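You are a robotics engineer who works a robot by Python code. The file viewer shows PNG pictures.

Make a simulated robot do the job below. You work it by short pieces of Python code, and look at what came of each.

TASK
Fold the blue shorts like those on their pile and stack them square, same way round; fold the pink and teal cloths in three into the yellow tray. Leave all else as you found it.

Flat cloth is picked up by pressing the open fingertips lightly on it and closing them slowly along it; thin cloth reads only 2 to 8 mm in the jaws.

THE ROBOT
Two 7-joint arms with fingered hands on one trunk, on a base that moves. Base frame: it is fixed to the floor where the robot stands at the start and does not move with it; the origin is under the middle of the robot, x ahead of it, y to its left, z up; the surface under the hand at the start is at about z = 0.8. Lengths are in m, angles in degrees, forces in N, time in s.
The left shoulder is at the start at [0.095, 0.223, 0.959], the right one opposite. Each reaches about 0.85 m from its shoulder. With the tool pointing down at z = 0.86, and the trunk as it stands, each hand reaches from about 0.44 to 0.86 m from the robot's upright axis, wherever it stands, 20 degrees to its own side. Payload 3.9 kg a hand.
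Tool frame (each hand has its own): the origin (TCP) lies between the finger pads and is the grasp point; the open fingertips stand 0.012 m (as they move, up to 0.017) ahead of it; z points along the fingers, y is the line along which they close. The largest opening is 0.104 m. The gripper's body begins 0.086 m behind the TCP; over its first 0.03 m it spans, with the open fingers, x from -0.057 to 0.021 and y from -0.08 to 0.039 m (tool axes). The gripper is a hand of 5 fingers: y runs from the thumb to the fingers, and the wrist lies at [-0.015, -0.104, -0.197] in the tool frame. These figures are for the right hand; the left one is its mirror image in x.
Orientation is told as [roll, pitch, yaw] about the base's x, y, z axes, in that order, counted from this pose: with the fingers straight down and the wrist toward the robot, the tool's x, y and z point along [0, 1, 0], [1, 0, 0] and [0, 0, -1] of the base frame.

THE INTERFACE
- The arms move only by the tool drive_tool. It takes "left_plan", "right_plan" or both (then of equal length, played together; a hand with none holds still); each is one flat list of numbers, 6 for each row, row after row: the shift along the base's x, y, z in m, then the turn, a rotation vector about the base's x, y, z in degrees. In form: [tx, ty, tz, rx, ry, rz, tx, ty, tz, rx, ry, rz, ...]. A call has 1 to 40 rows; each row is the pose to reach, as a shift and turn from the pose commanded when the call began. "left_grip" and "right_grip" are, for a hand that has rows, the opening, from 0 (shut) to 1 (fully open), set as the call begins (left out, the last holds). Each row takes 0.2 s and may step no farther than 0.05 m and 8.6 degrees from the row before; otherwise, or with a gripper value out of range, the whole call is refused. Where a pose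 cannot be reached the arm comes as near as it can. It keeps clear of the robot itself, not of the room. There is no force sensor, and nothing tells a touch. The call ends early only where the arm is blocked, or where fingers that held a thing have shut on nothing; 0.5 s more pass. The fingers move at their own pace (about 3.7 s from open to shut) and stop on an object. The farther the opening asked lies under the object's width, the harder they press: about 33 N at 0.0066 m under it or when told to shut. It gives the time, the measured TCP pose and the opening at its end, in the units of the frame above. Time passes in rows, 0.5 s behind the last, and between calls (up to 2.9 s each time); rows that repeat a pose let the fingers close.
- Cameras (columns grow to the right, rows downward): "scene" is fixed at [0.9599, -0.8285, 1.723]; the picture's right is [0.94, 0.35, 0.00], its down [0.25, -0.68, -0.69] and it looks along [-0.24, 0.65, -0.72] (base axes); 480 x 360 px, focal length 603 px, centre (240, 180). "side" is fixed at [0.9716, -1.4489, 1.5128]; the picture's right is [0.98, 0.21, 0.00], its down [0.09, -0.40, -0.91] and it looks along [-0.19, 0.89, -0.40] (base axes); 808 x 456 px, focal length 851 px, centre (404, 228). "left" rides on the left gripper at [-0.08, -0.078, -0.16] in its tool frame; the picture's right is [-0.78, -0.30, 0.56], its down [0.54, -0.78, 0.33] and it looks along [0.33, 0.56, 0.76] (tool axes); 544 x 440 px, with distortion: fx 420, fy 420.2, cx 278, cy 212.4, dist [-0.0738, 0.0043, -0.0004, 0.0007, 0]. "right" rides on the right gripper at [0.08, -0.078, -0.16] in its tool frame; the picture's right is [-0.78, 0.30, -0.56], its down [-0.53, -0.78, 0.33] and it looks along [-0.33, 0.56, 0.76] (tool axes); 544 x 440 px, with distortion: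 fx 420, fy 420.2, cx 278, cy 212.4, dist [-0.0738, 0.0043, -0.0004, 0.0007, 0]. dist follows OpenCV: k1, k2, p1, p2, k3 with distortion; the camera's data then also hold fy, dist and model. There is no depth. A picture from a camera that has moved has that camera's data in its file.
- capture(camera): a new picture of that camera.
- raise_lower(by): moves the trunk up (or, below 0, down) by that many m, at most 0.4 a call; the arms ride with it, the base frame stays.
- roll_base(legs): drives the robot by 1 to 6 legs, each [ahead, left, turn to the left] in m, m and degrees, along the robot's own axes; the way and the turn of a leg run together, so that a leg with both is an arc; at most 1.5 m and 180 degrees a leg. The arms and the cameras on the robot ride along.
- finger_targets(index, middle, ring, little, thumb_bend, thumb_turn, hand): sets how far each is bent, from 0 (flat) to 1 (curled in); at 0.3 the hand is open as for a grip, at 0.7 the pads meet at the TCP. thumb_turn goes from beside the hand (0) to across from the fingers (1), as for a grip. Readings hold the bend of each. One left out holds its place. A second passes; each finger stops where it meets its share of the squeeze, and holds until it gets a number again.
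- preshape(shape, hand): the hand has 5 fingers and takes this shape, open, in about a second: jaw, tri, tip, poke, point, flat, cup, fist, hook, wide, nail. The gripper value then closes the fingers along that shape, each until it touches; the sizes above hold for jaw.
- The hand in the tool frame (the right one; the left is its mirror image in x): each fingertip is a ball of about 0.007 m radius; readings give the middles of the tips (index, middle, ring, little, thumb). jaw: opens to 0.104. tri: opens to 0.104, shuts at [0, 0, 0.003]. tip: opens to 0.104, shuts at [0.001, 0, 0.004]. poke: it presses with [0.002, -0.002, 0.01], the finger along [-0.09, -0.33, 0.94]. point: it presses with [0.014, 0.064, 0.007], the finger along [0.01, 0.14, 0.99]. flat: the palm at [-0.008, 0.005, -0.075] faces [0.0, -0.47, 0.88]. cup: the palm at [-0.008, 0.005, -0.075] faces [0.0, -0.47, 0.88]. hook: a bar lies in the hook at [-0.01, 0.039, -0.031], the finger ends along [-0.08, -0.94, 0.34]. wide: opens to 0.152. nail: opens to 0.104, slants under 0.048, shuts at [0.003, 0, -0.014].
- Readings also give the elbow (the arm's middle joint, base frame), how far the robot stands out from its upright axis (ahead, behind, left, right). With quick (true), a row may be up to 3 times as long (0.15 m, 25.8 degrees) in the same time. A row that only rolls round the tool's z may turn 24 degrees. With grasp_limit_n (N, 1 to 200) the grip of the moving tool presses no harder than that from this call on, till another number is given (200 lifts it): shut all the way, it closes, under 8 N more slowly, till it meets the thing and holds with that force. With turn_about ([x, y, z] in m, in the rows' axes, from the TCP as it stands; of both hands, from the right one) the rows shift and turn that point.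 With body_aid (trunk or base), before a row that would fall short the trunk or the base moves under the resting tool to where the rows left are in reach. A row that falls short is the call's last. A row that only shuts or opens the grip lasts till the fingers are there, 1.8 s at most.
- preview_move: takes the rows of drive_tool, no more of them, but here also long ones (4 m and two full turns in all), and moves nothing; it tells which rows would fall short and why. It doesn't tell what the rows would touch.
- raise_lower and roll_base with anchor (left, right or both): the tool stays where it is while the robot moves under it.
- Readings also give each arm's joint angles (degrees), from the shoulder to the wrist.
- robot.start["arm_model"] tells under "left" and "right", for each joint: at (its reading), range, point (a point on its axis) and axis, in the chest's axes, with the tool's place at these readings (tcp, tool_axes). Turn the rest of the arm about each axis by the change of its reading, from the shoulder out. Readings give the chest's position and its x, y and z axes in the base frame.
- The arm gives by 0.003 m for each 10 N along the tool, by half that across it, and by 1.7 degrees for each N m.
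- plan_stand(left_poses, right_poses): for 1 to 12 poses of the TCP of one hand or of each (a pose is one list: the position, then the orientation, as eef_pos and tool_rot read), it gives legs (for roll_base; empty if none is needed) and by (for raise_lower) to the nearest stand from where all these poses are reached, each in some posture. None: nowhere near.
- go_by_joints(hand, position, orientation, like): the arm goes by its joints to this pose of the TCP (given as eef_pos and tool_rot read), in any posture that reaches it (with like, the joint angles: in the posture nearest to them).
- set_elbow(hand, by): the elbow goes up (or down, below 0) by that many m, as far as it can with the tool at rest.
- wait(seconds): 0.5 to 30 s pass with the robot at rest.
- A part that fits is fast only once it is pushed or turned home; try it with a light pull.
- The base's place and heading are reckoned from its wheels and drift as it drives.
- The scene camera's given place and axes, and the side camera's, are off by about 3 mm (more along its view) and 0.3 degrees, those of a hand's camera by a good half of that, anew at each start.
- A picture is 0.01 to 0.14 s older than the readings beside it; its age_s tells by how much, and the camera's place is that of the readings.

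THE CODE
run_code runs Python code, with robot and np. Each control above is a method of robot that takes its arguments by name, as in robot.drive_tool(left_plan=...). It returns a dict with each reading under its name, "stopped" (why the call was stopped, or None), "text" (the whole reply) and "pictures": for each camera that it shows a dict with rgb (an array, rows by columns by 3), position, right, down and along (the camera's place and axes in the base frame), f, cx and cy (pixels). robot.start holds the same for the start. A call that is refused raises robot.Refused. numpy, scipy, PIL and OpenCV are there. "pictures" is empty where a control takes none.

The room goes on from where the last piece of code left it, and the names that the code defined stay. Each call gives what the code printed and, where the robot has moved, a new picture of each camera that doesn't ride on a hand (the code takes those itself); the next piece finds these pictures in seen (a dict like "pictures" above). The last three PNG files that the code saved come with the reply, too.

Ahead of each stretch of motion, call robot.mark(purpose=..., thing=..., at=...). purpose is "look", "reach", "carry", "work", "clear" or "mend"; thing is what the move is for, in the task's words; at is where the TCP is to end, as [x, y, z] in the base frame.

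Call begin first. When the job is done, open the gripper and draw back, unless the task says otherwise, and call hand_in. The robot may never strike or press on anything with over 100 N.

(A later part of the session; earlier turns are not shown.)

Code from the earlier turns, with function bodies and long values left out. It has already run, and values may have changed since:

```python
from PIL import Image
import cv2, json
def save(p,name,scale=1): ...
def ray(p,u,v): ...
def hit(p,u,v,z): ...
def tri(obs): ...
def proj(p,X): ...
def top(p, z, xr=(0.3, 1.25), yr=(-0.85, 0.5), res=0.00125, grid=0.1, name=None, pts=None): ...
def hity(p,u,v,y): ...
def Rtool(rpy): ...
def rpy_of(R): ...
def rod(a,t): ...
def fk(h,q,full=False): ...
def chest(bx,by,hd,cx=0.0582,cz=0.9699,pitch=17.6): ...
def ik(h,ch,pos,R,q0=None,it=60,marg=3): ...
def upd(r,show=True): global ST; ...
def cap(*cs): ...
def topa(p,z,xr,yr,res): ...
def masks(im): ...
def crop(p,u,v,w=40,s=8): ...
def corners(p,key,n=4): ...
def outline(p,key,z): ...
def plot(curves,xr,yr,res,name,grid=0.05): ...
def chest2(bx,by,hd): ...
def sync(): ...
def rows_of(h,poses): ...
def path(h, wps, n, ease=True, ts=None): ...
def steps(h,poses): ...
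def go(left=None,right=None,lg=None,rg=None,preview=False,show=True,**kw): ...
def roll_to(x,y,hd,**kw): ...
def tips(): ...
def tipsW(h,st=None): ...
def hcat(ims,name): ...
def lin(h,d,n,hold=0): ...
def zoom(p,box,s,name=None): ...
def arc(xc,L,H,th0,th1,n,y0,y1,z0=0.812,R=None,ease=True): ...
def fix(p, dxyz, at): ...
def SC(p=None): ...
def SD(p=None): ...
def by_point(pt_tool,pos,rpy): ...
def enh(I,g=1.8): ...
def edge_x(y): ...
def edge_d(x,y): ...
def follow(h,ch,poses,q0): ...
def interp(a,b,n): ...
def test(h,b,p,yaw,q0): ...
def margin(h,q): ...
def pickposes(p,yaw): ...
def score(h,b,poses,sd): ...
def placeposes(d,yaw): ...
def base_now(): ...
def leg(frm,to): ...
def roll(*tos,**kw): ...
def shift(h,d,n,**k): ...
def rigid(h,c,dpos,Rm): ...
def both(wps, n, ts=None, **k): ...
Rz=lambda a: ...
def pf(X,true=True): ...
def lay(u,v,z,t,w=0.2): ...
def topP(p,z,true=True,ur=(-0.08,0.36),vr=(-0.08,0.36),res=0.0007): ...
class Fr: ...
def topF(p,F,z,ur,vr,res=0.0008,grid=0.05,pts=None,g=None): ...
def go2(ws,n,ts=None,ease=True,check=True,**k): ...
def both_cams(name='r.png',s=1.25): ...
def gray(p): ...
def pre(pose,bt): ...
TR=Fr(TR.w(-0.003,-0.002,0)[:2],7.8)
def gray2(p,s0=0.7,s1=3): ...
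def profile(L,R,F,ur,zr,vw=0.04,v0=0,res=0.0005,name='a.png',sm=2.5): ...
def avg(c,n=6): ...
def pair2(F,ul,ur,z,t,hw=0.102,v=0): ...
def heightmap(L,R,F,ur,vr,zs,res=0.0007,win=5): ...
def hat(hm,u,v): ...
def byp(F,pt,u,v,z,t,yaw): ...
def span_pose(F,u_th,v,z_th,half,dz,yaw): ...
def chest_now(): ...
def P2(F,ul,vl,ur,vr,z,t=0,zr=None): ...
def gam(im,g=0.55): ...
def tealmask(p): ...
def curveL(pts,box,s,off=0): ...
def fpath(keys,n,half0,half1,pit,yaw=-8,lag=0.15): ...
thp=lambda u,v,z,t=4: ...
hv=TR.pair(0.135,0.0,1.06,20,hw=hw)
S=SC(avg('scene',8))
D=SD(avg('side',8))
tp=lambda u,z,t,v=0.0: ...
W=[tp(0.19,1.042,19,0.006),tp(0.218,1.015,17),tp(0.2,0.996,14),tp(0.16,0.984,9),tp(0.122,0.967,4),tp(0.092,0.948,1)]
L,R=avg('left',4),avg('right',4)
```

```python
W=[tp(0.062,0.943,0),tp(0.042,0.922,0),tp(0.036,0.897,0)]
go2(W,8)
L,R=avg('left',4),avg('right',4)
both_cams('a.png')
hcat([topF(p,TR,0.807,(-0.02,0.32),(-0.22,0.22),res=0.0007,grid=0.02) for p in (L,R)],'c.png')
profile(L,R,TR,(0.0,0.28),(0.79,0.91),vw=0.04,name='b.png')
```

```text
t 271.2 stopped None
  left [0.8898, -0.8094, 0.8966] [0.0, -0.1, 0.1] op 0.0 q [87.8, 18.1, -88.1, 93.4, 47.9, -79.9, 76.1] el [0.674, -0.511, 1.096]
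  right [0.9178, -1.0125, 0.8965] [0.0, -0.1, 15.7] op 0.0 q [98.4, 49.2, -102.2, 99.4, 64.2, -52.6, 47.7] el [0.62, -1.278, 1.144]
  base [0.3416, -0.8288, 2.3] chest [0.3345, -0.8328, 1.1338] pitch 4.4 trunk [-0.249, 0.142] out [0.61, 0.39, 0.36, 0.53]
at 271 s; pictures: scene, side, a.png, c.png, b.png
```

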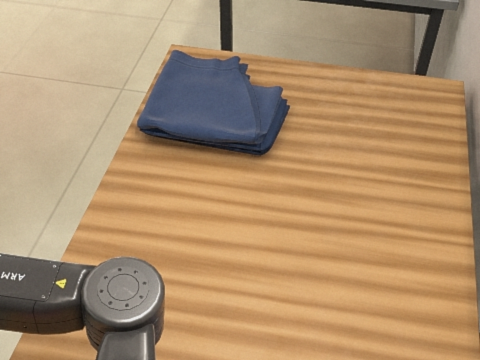

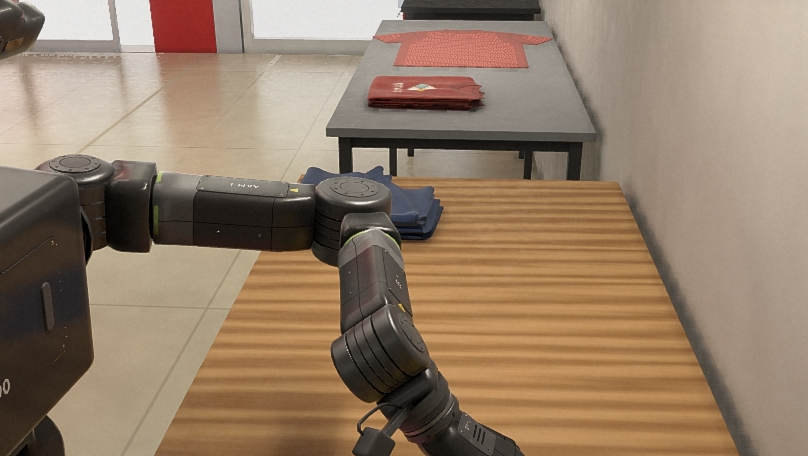

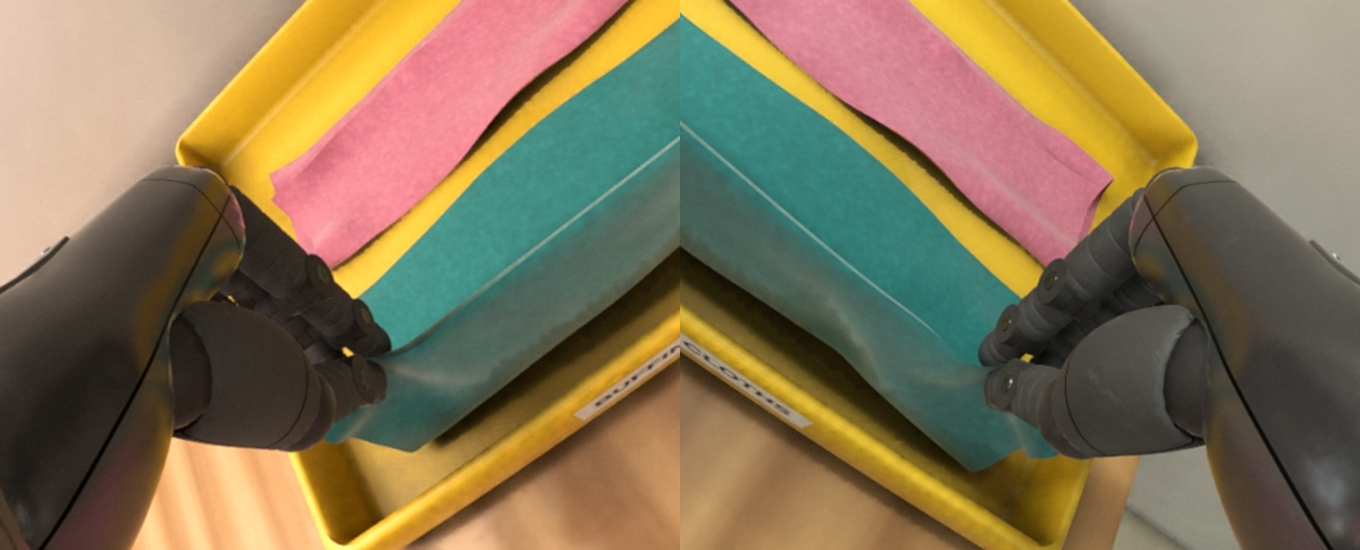

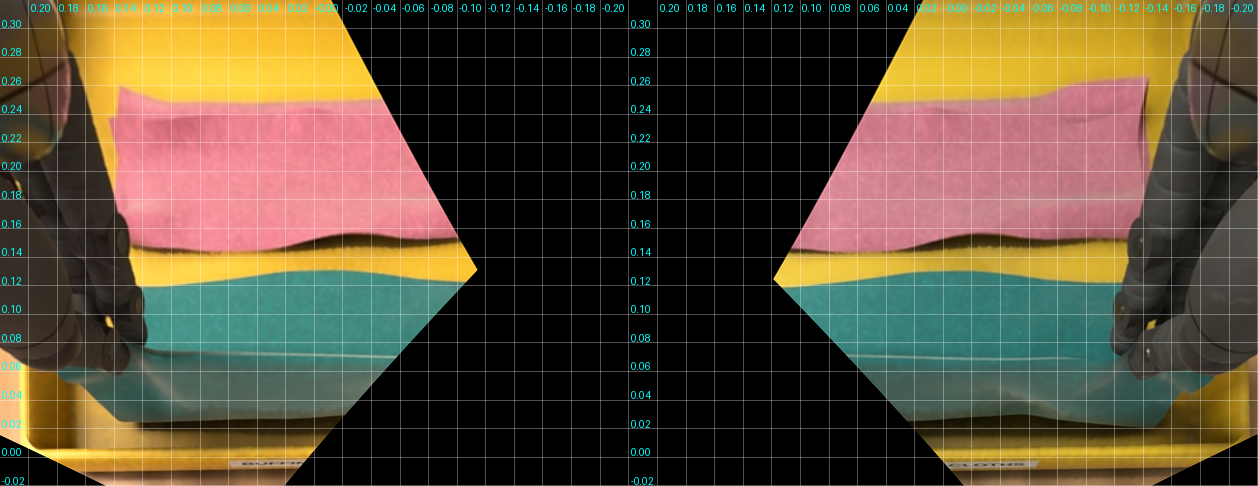

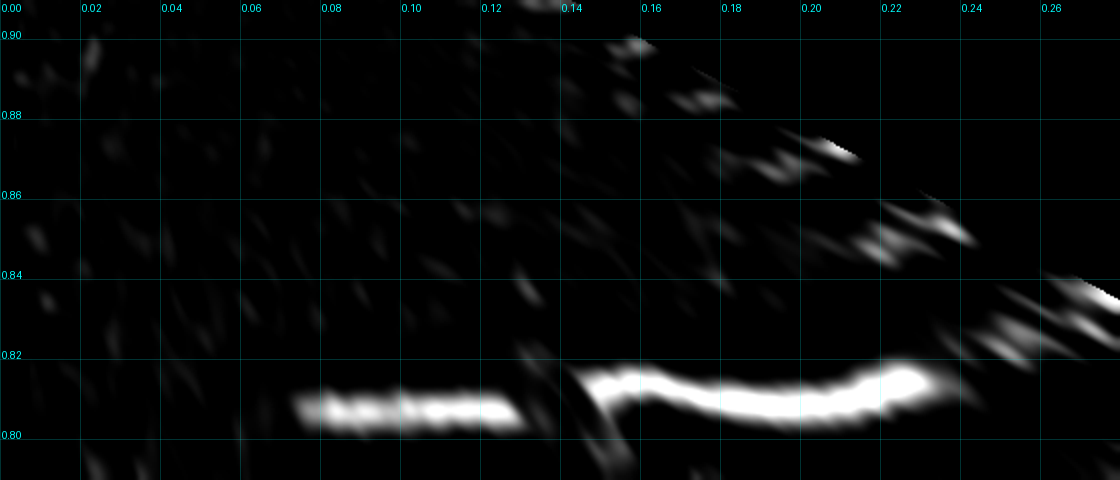

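```python
W=[tp(0.046,0.885,0),tp(0.07,0.873,0),tp(0.091,0.856,0),tp(0.103,0.834,0)]
robot.mark(purpose='work',thing='teal cloth',at=[float(x) for x in W[-1][0][0]])
go2(W,9)
L,R=avg('left',4),avg('right',4)
both_cams('a.png')
hcat([topF(p,TR,0.812,(-0.02,0.3),(-0.22,0.22),res=0.0007,grid=0.02) for p in (L,R)],'c.png')
profile(L,R,TR,(0.04,0.28),(0.79,0.86),vw=0.04,name='b.png')
```

```text
t 273.6 stopped None
  left [0.9563, -0.7992, 0.8342] [0.1, -0.1, 0.1] op 0.0 q [82.9, 13.3, -90.4, 74.0, 45.9, -66.9, 67.8] el [0.676, -0.537, 1.067]
  right [0.9844, -1.0023, 0.8352] [0.0, -0.2, 15.8] op 0.0 q [90.3, 38.6, -101.5, 78.7, 66.0, -44.1, 39.6] el [0.657, -1.23, 1.109]
  base [0.3416, -0.8288, 2.3] chest [0.3346, -0.8324, 1.1337] pitch 4.4 trunk [-0.249, 0.142] out [0.68, 0.39, 0.34, 0.49]
at 274 s; pictures: scene, side, a.png, c.png, b.png
```

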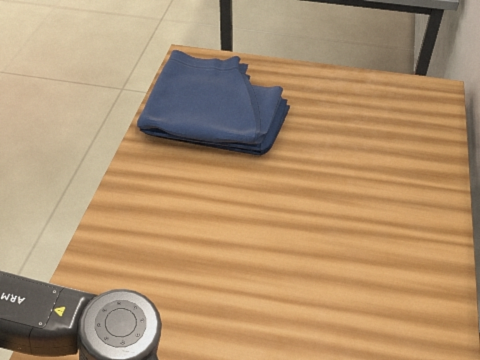

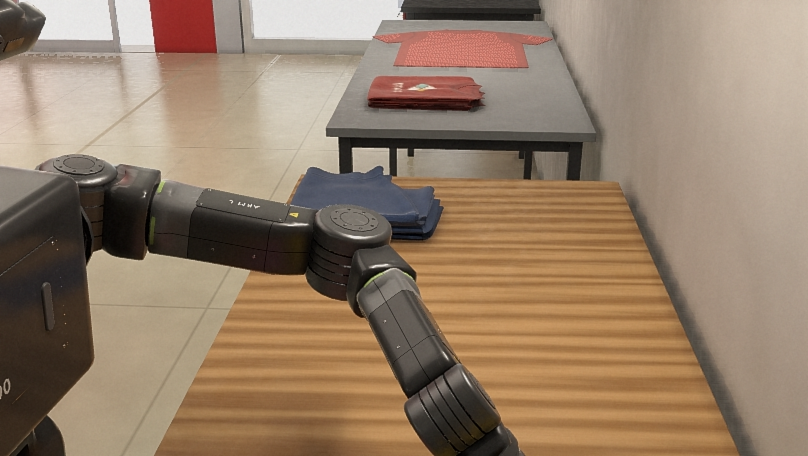

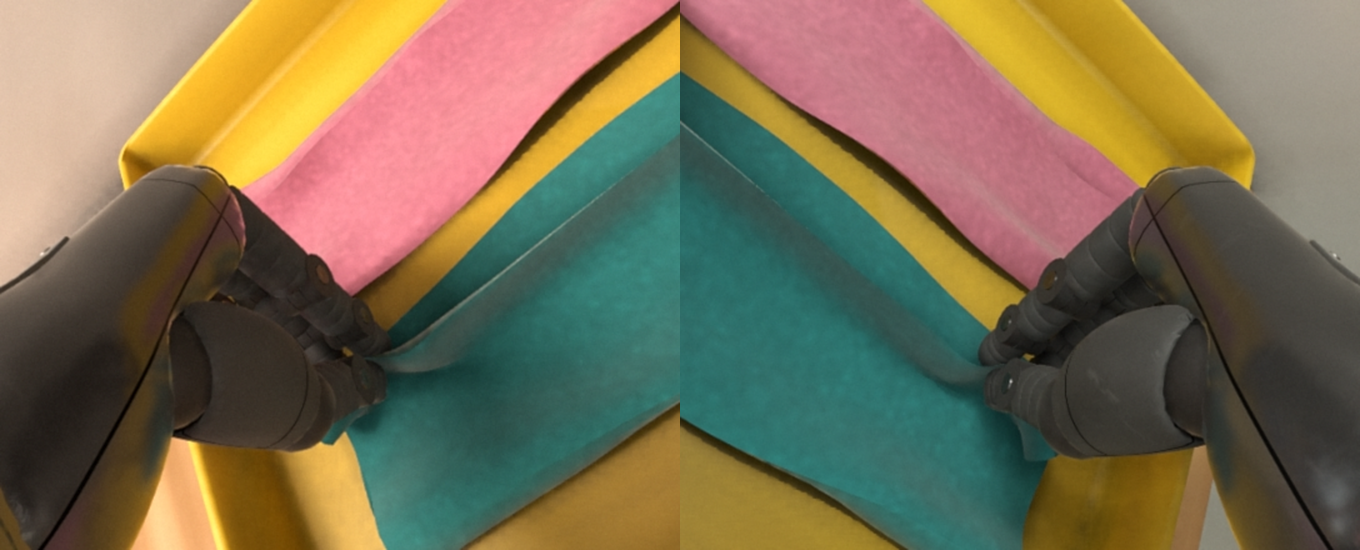

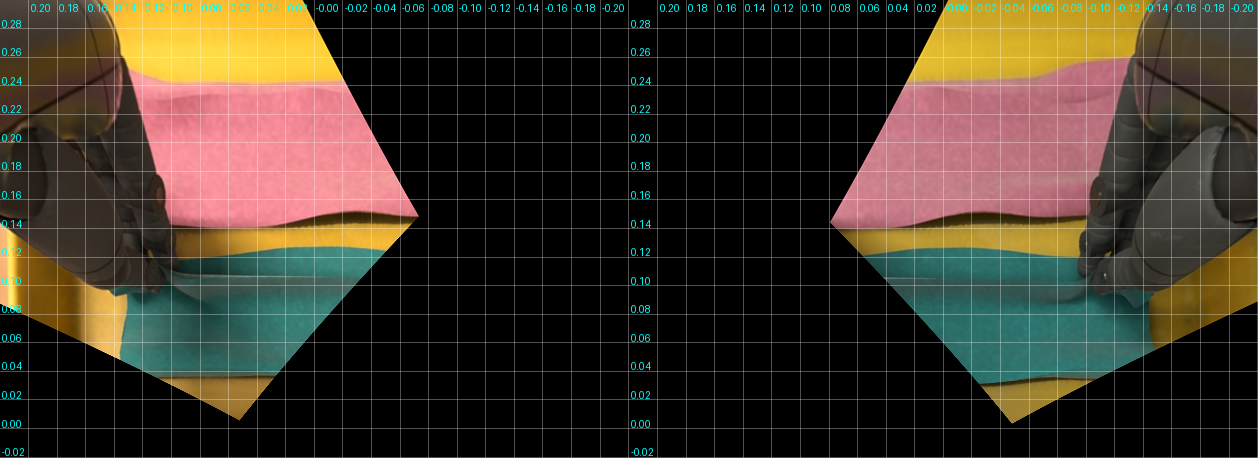

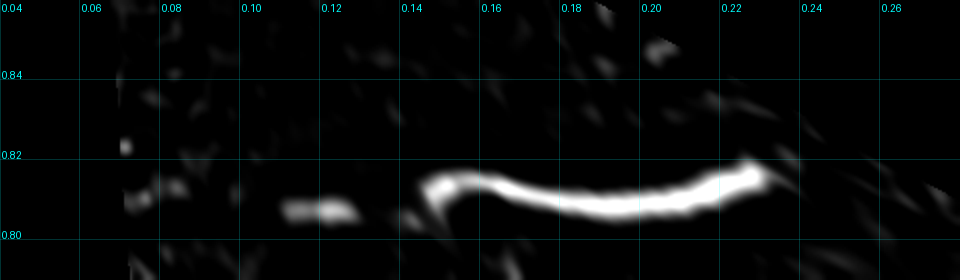

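```python
b=tp(0.126,0.835,5)
robot.mark(purpose='clear',thing='teal cloth',at=[float(x) for x in b[0][0]])
go2([b],7,ease=False,lg=0.38,rg=0.38)
L,R=avg('left',4),avg('right',4)
both_cams('a.png')
hcat([topF(p,TR,0.812,(-0.02,0.3),(-0.22,0.22),res=0.0007,grid=0.02) for p in (L,R)],'c.png')
profile(L,R,TR,(0.04,0.28),(0.79,0.86),vw=0.04,name='b.png')
```

```text
t 276.2 stopped None
  left [0.9793, -0.7951, 0.8354] [0.8, -4.9, 0.0] op 0.0395 q [82.5, 12.7, -90.9, 71.7, 40.9, -63.9, 68.7] el [0.677, -0.541, 1.065]
  right [1.0074, -0.9993, 0.8355] [-0.5, -4.8, 15.8] op 0.0409 q [89.7, 37.2, -102.2, 76.0, 61.9, -39.4, 42.0] el [0.661, -1.223, 1.105]
  base [0.3416, -0.8288, 2.3] chest [0.3351, -0.8325, 1.1336] pitch 4.4 trunk [-0.249, 0.142] out [0.72, 0.39, 0.34, 0.48]
at 276 s; pictures: scene, side, a.png, c.png, b.png
```

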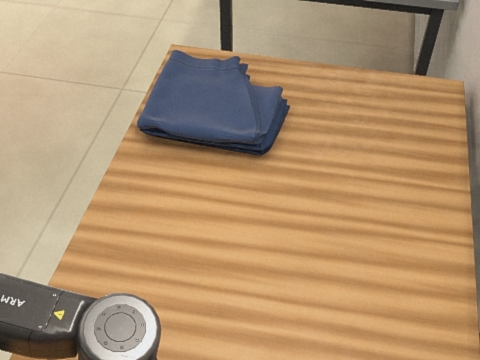

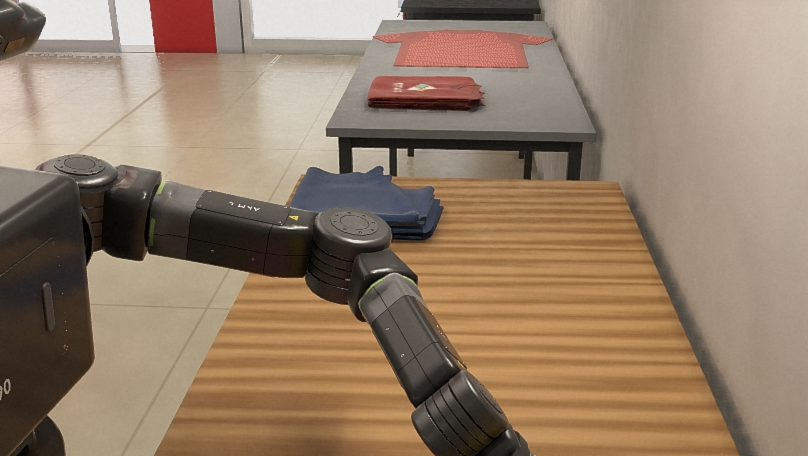

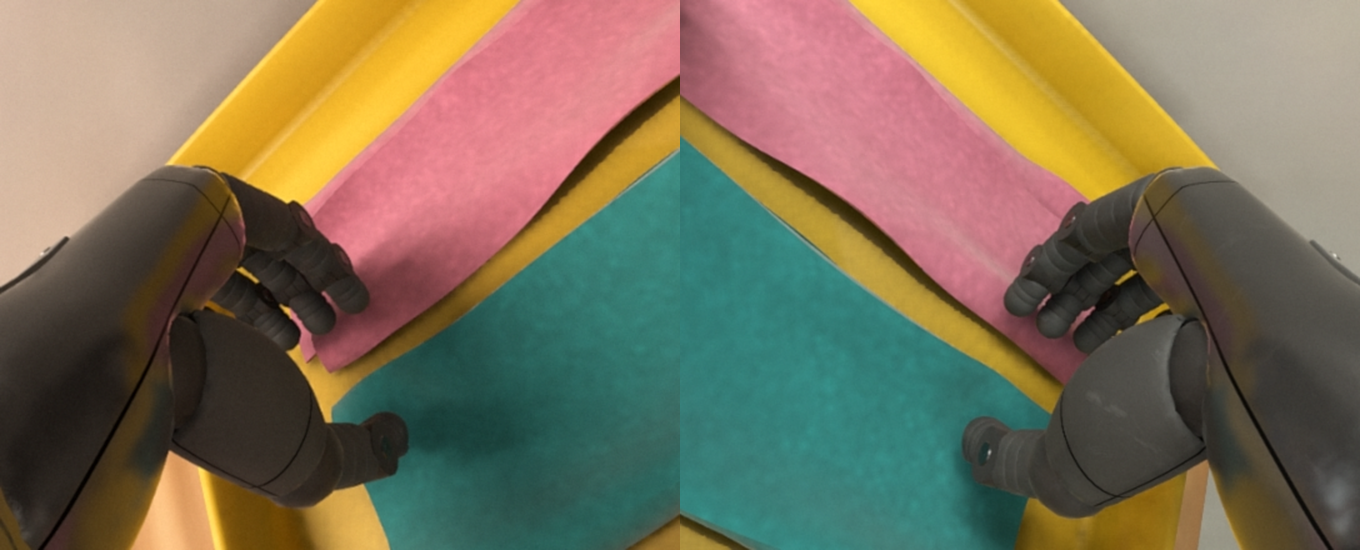

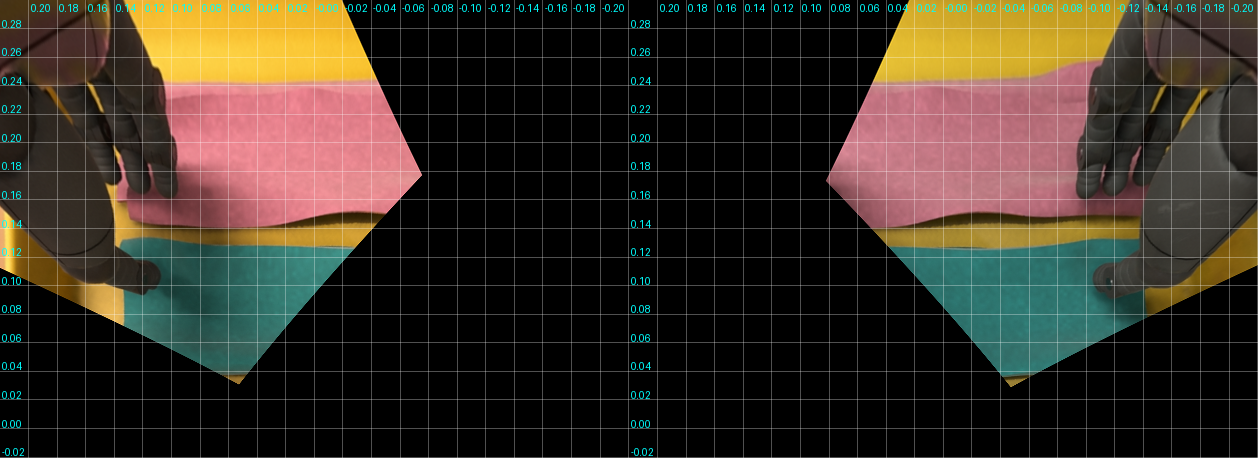

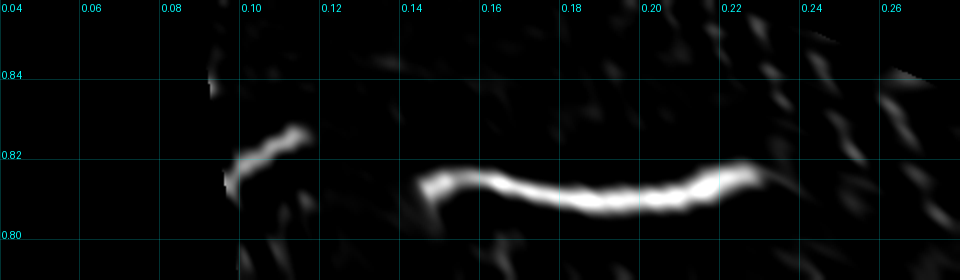

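```python
W=[TR.pair(0.122,0,0.868,5,hw=0.104),TR.pair(0.09,0.005,0.91,3,hw=0.16,toe=6),TR.pair(0.045,0.01,0.93,0,hw=0.265,toe=4)]
robot.mark(purpose='clear',thing='teal cloth',at=[float(x) for x in W[-1][0][0]])
go2(W,12,lg=1,rg=1)
L,R=avg('left',8),avg('right',8)
both_cams('a.png')
hcat([topF(p,TR,0.812,(-0.02,0.3),(-0.22,0.22),res=0.0007,grid=0.02) for p in (L,R)],'c.png')
```

```text
t 279.1 stopped None
  left [0.8752, -0.6353, 0.9305] [-0.2, -0.2, 3.7] op 0.0963 q [89.6, 45.6, -84.8, 107.4, 53.9, -76.1, 66.2] el [0.595, -0.377, 1.114]
  right [0.9476, -1.161, 0.9299] [-0.2, -0.1, 11.7] op 0.0987 q [99.7, 60.6, -98.4, 86.6, 80.0, -51.3, 21.3] el [0.571, -1.321, 1.146]
  base [0.3416, -0.8288, 2.3] chest [0.3337, -0.8324, 1.1344] pitch 4.3 trunk [-0.249, 0.142] out [0.67, 0.39, 0.51, 0.57]
at 280 s; pictures: scene, side, a.png, c.png
```

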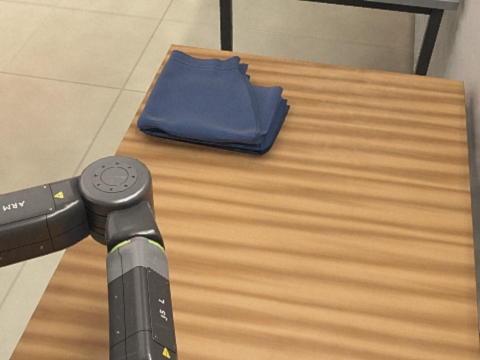

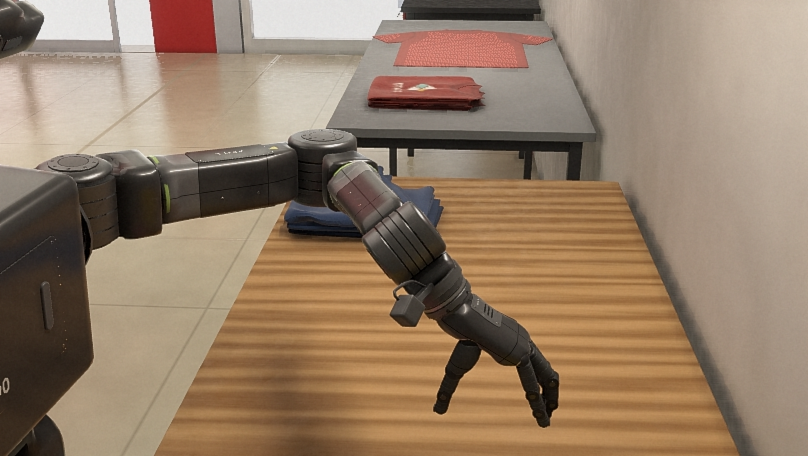

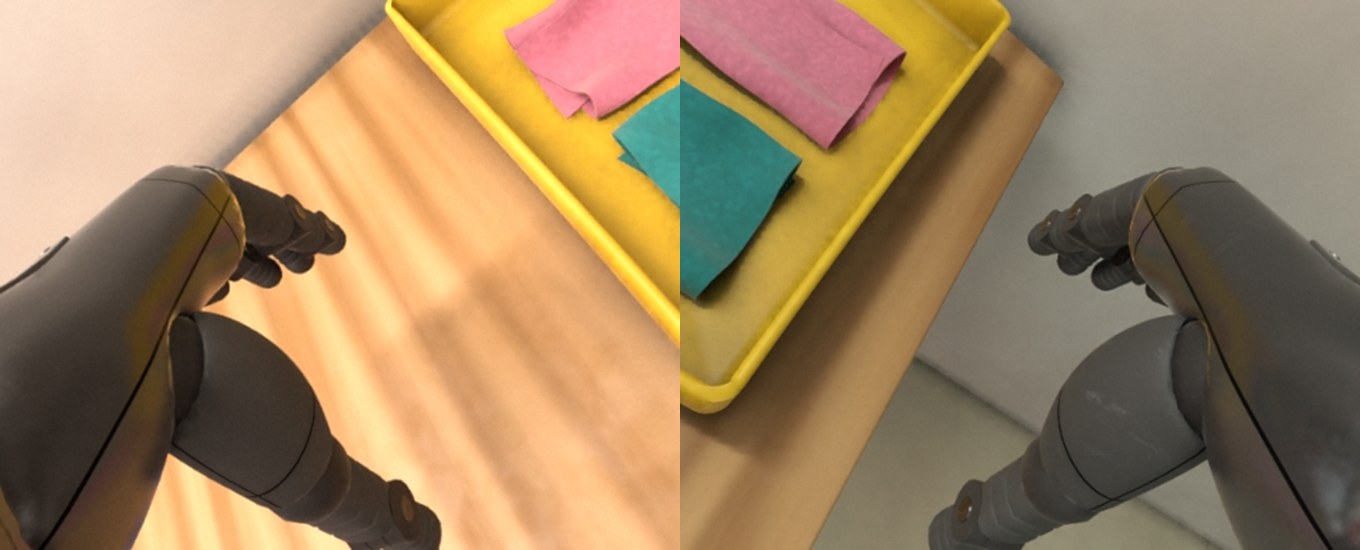

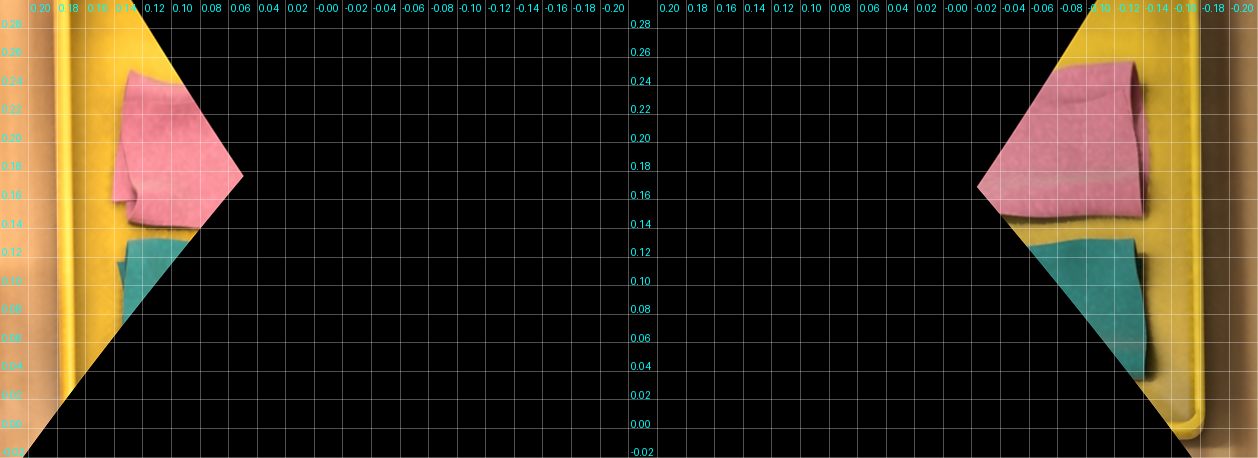

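```python
L,R=avg('left',16),avg('right',16)
hcat([gam(zoom(R,(0,90,130,260),6),0.5),gam(zoom(L,(470,50,544,180),7),0.6)],'a.png')
S=SC(avg('scene',8))
zoom(S,(120,30,310,175),5).save('b.png')
```

```text
at 283 s; pictures: a.png, b.png
```

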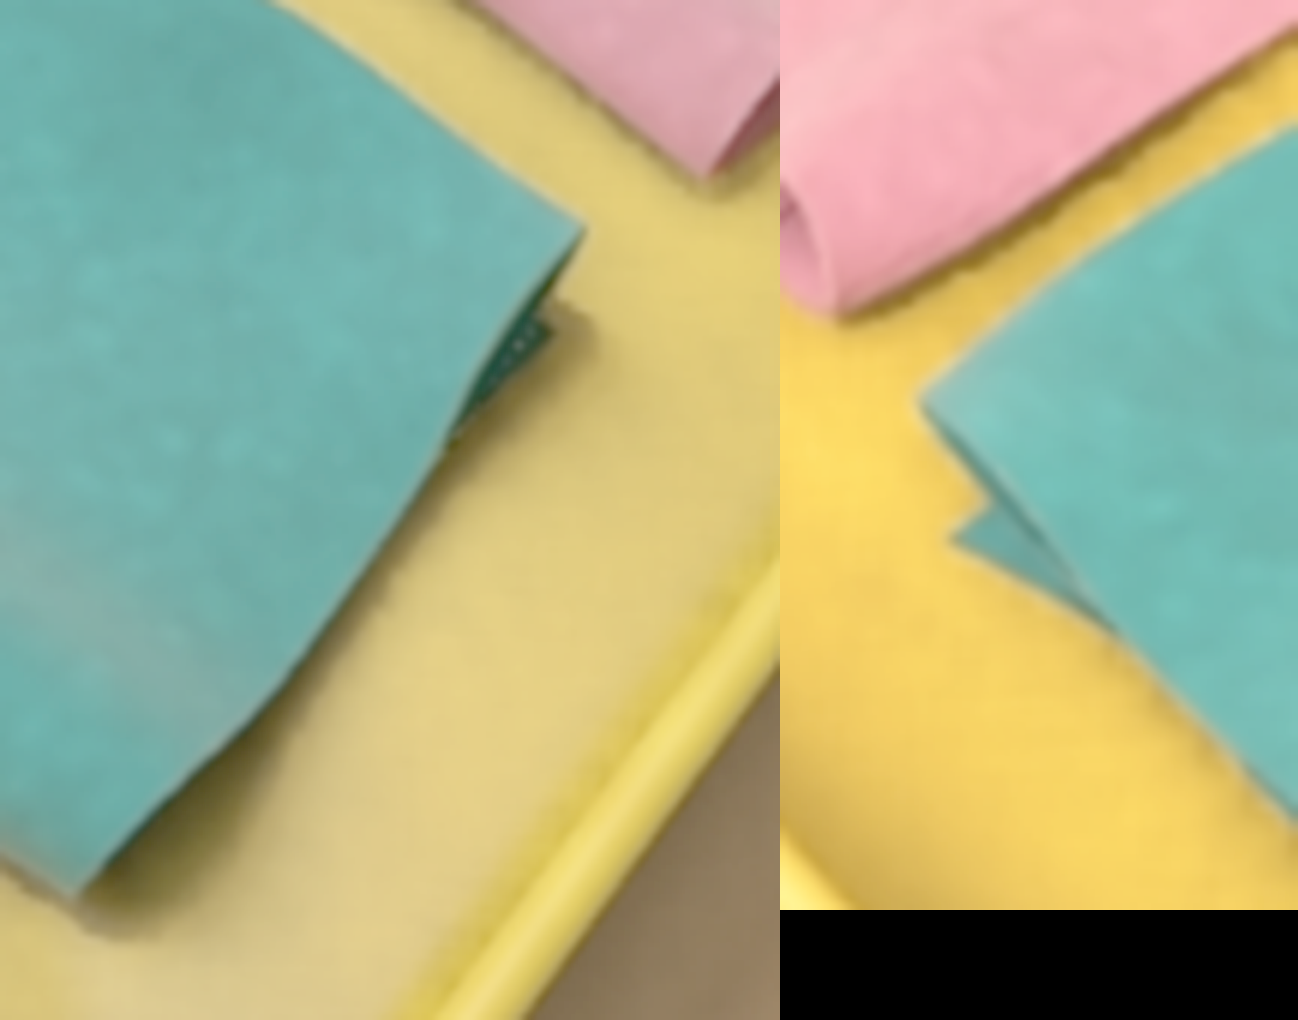

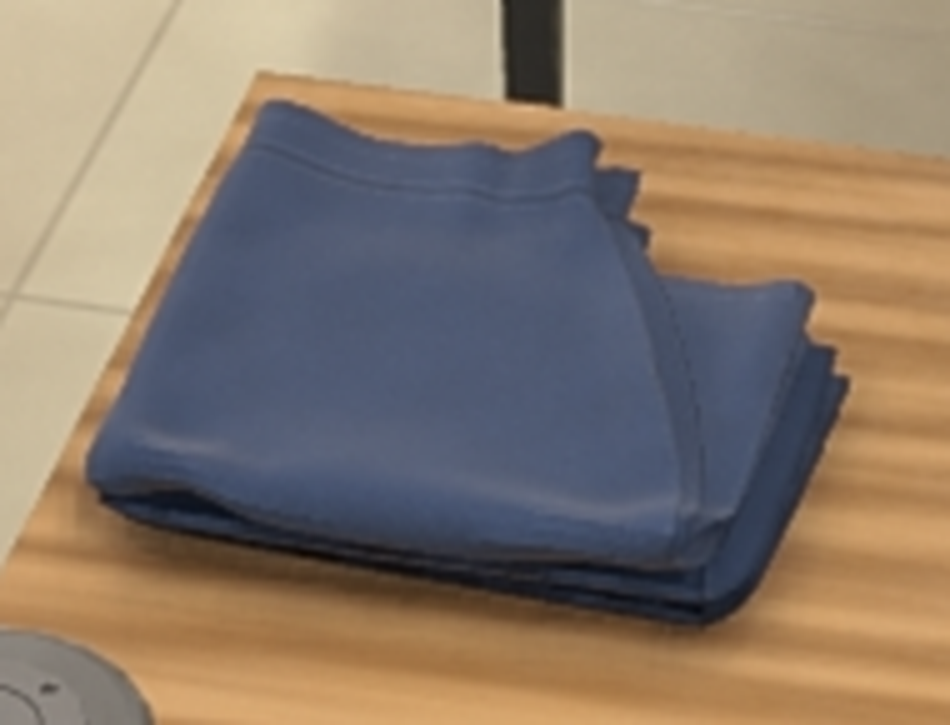

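```python
b=TR.pair(0.075,0.0,0.895,0,hw=0.262,toe=12)
e=((b[0][0],rod(TR.ex,np.radians(-33))@b[0][1]),(b[1][0],rod(TR.ex,np.radians(33))@b[1][1]))
for p,Rr in e: print(TR.l(p).round(3),(Rr[:,2]@TR.ey).round(2))
for i,h in enumerate(['left','right']):
    p,Rr=e[i]; sg=-1 if h=='left' else 1
    c=p+Rr@np.array([0.08*sg,-0.078,-0.16]); print(h,TR.l(c).round(3))
    pts=np.array([[sg*x,y,z] for x in (-0.058,0.024) for y in (-0.068,0.074) for z in (-0.129,0.011)])@Rr.T+p; print(' lowest',pts[:,2].min().round(3),'innermost',np.abs([TR.l(q)[1] for q in pts]).min().round(3))
lp=path('left',[e[0]],8); rp=path('right',[e[1]],8)
go(lp,rp,preview=True);
```

```text
[0.075 0.262 0.895] -0.54
[ 0.075 -0.262  0.895] 0.54
left [-0.018  0.297  1.063]
 lowest 0.847 innermost 0.223
right [-0.018 -0.297  1.063]
 lowest 0.847 innermost 0.223
{'left': (np.float64(0.0075), np.float64(5.3)), 'right': (np.float64(0.0073), np.float64(5.3))}
every row is in reach
left fingertips at the last pose, as now bent (base frame): [[0.963, -0.653, 0.902], [0.967, -0.639, 0.894], [0.968, -0.624, 0.888], [0.965, -0.6, 0.895], [0.848, -0.643, 0.888]]
right fingertips at the last pose, as now bent (base frame): [[1.031, -1.14, 0.902], [1.037, -1.152, 0.893], [1.044, -1.167, 0.886], [1.046, -1.19, 0.894], [0.922, -1.181, 0.887]]
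at 285 s; pictures: scene, side
```

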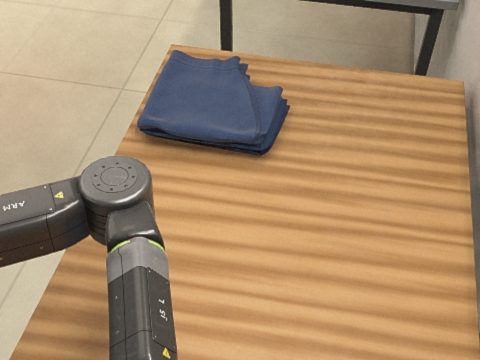

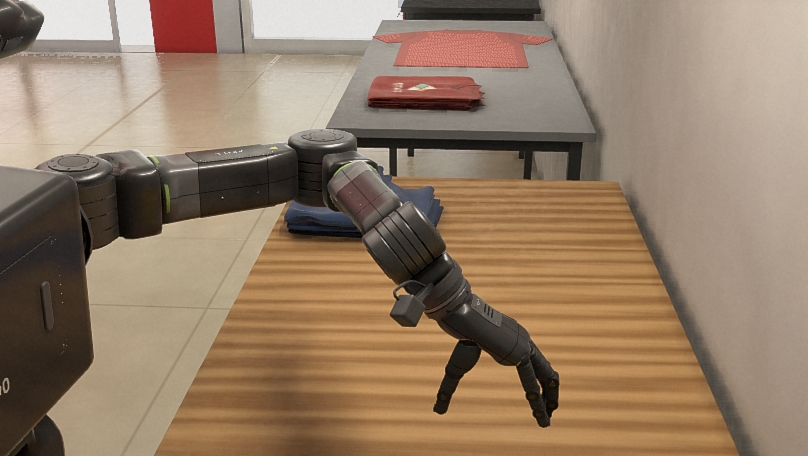

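```python
robot.mark(purpose='look',thing='teal cloth',at=[float(x) for x in e[0][0]])
go(lp,rp)
L,R=avg('left',12),avg('right',12)
hcat([Image.fromarray(p['rgb']).resize((680,550),Image.LANCZOS) for p in (L,R)],'a.png')
def endview(p,v,res=0.00012):
    us=np.arange(0.015,0.15,res); zs=np.arange(0.845,0.785,-res)
    X=TR.o+us[None,:,None]*TR.ex+v*TR.ey+zs[:,None,None]*np.array([0,0,1.])
    a,b=proj(p,X); return gam(Image.fromarray(cv2.remap(p['rgb'],(a-0.5).astype(np.float32),(b-0.5).astype(np.float32),cv2.INTER_CUBIC)),0.55)
A=endview(L,0.135);B=endview(R,-0.137); I=Image.new('RGB',(A.width,A.height*2)); I.paste(A,(0,0)); I.paste(B,(0,A.height)); I.save('b.png')
profile(L,R,TR,(0.0,0.28),(0.79,0.85),vw=0.035,name='c.png')
```

```text
t 287.4 stopped None
  left [0.9074, -0.6441, 0.8951] [-32.4, -6.5, -2.1] op 0.0963 q [74.8, 55.0, -79.4, 98.2, 70.3, -33.4, 51.8] el [0.545, -0.342, 1.066]
  right [0.9773, -1.1636, 0.8953] [32.4, -6.5, 18.1] op 0.0987 q [79.2, 53.7, -79.2, 52.2, 132.5, -54.5, -27.3] el [0.596, -1.296, 1.08]
  base [0.3416, -0.8288, 2.3] chest [0.3345, -0.8322, 1.1331] pitch 4.4 trunk [-0.249, 0.142] out [0.7, 0.39, 0.55, 0.57]
at 288 s; pictures: scene, side, a.png, b.png, c.png
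```

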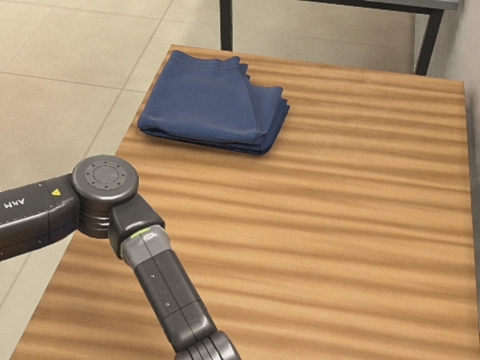

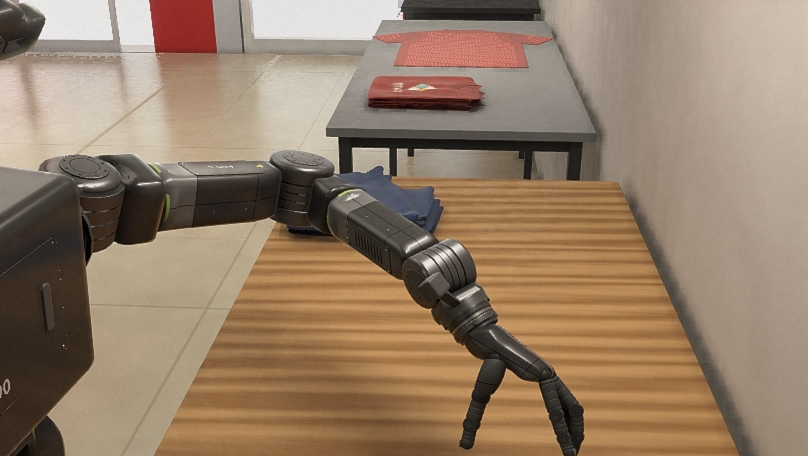

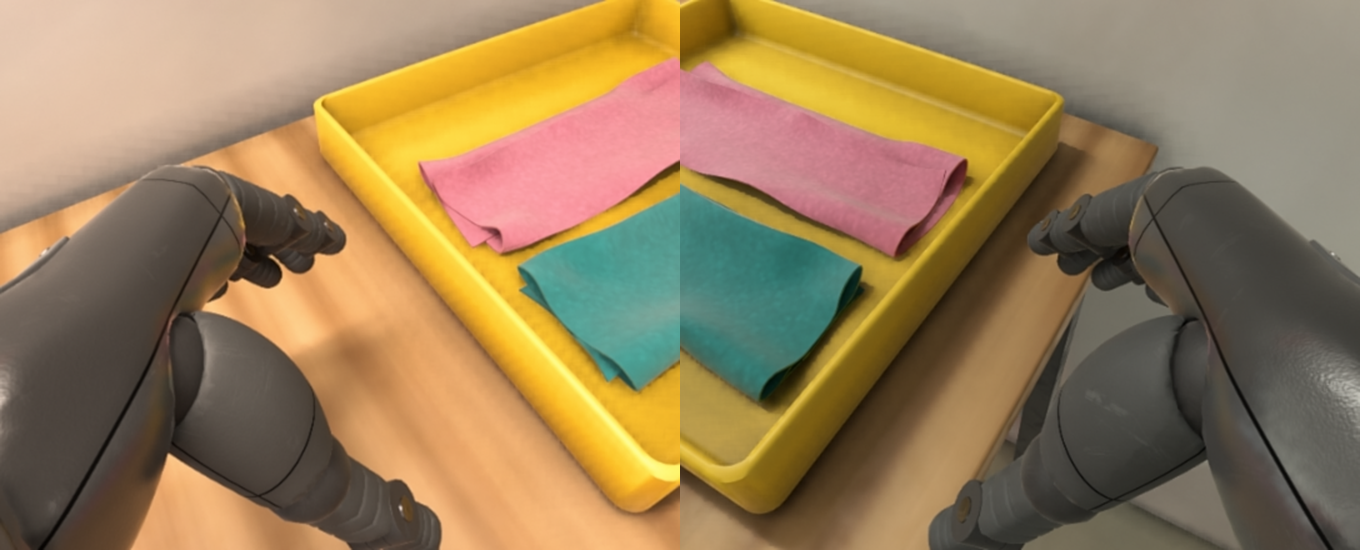

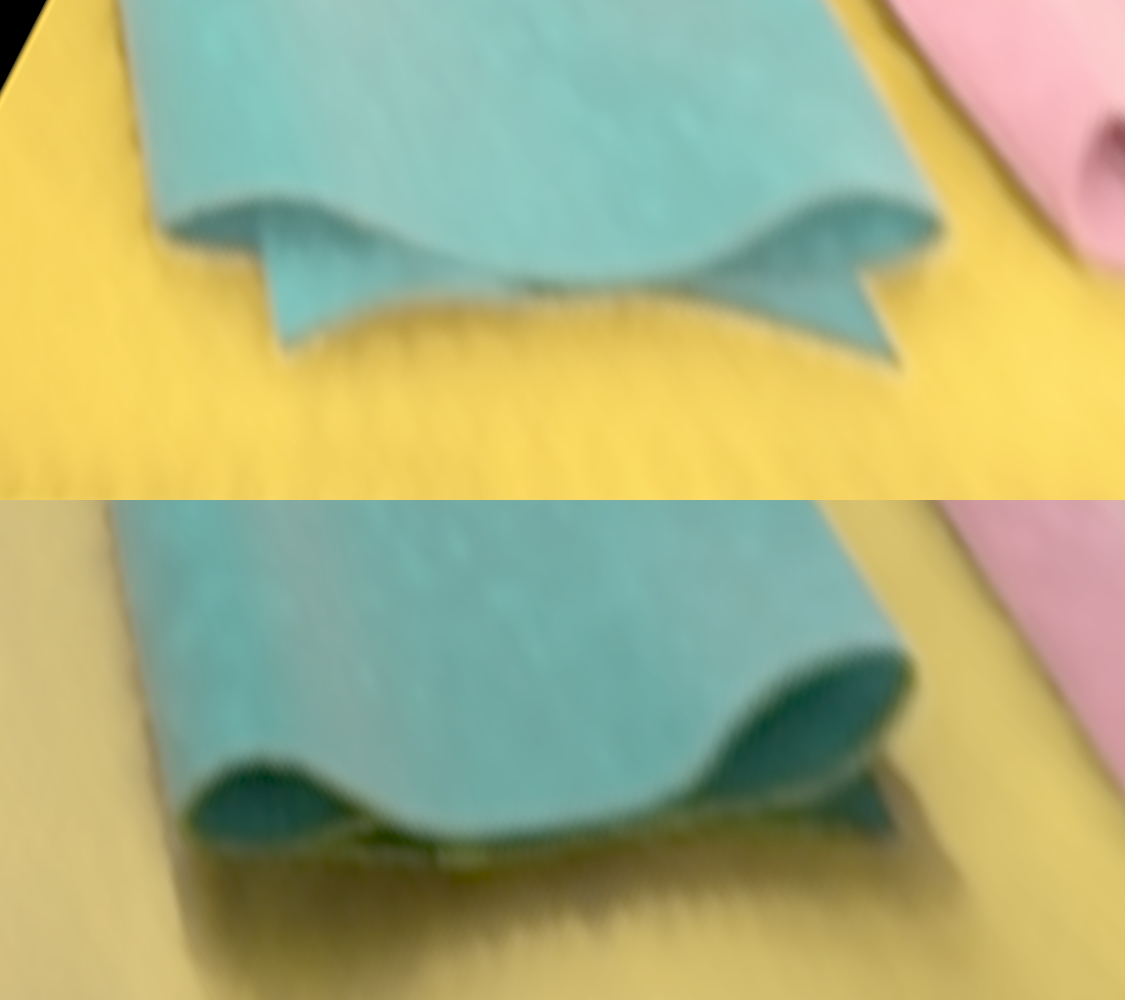

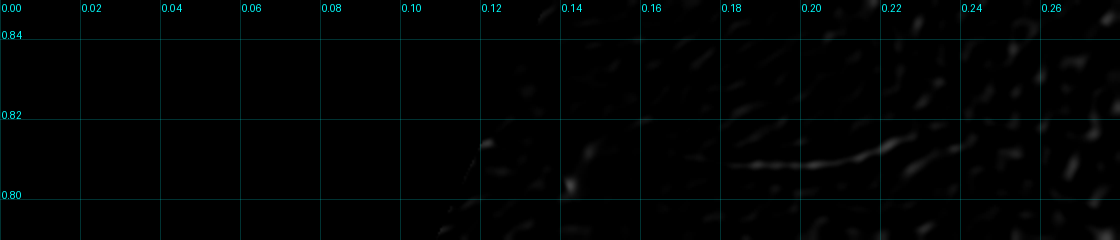

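```python
b=TR.pair(-0.02,0.0,0.975,8,hw=0.255,toe=10)
e=((b[0][0],rod(TR.ex,np.radians(-22))@b[0][1]),(b[1][0],rod(TR.ex,np.radians(22))@b[1][1]))
robot.mark(purpose='clear',thing='teal cloth',at=[float(x) for x in e[0][0]])
go2([e],8)
L,R=both_cams('a.png')
```

```text
t 290.5 stopped None
  left [0.8138, -0.6639, 0.976] [-20.7, -11.1, 1.4] op 0.0963 q [81.8, 61.1, -75.5, 128.1, 48.5, -60.4, 78.7] el [0.522, -0.322, 1.099]
  right [0.8827, -1.1696, 0.9755] [20.6, -11.3, 14.2] op 0.0987 q [91.0, 79.0, -86.1, 96.3, 107.7, -41.2, 2.4] el [0.477, -1.367, 1.128]
  base [0.3416, -0.8288, 2.3] chest [0.333, -0.8324, 1.134] pitch 4.3 trunk [-0.249, 0.142] out [0.6, 0.39, 0.57, 0.6]
at 291 s; pictures: scene, side, a.png
```

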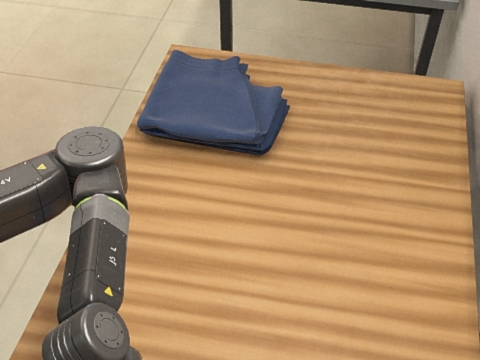

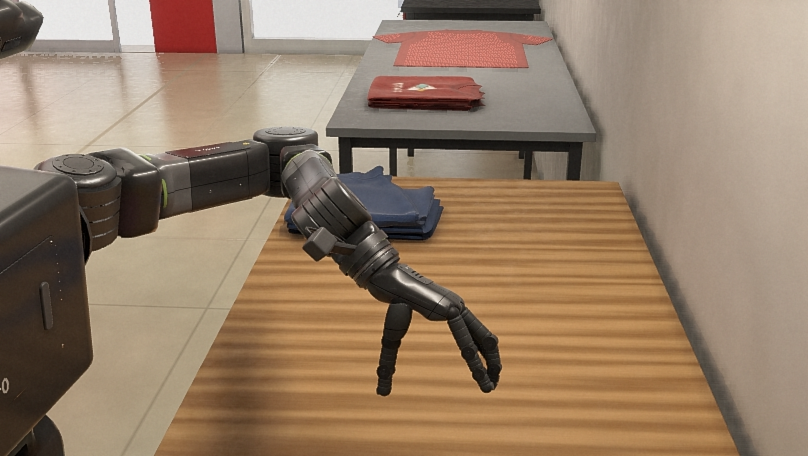

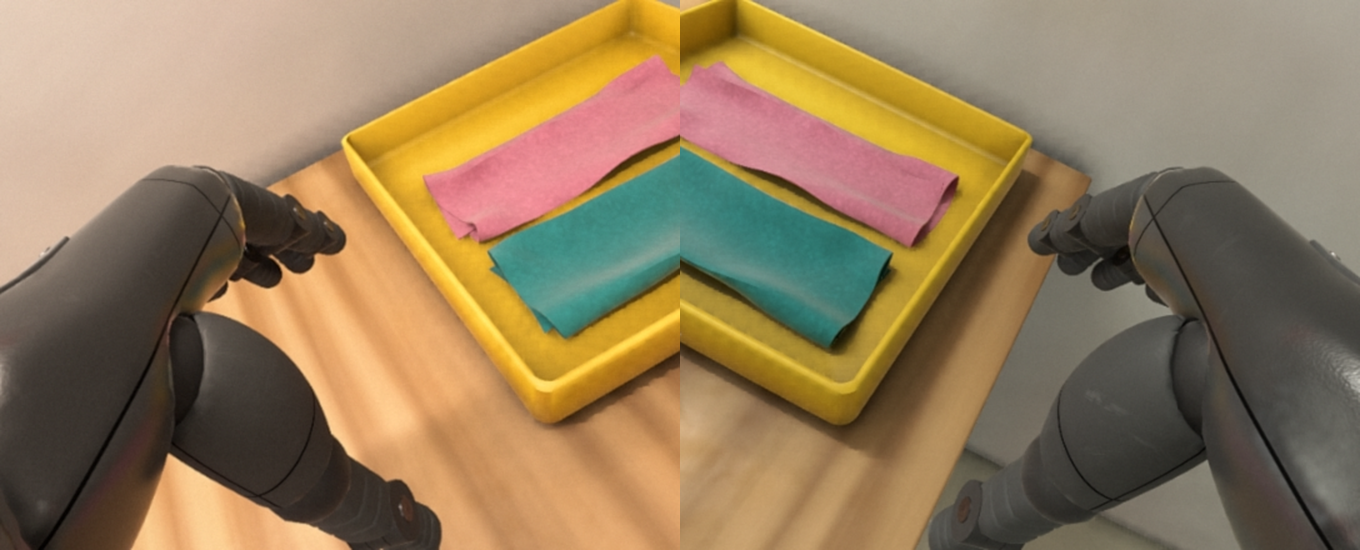

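Request:
hand_in()

```text
Handed in.
```

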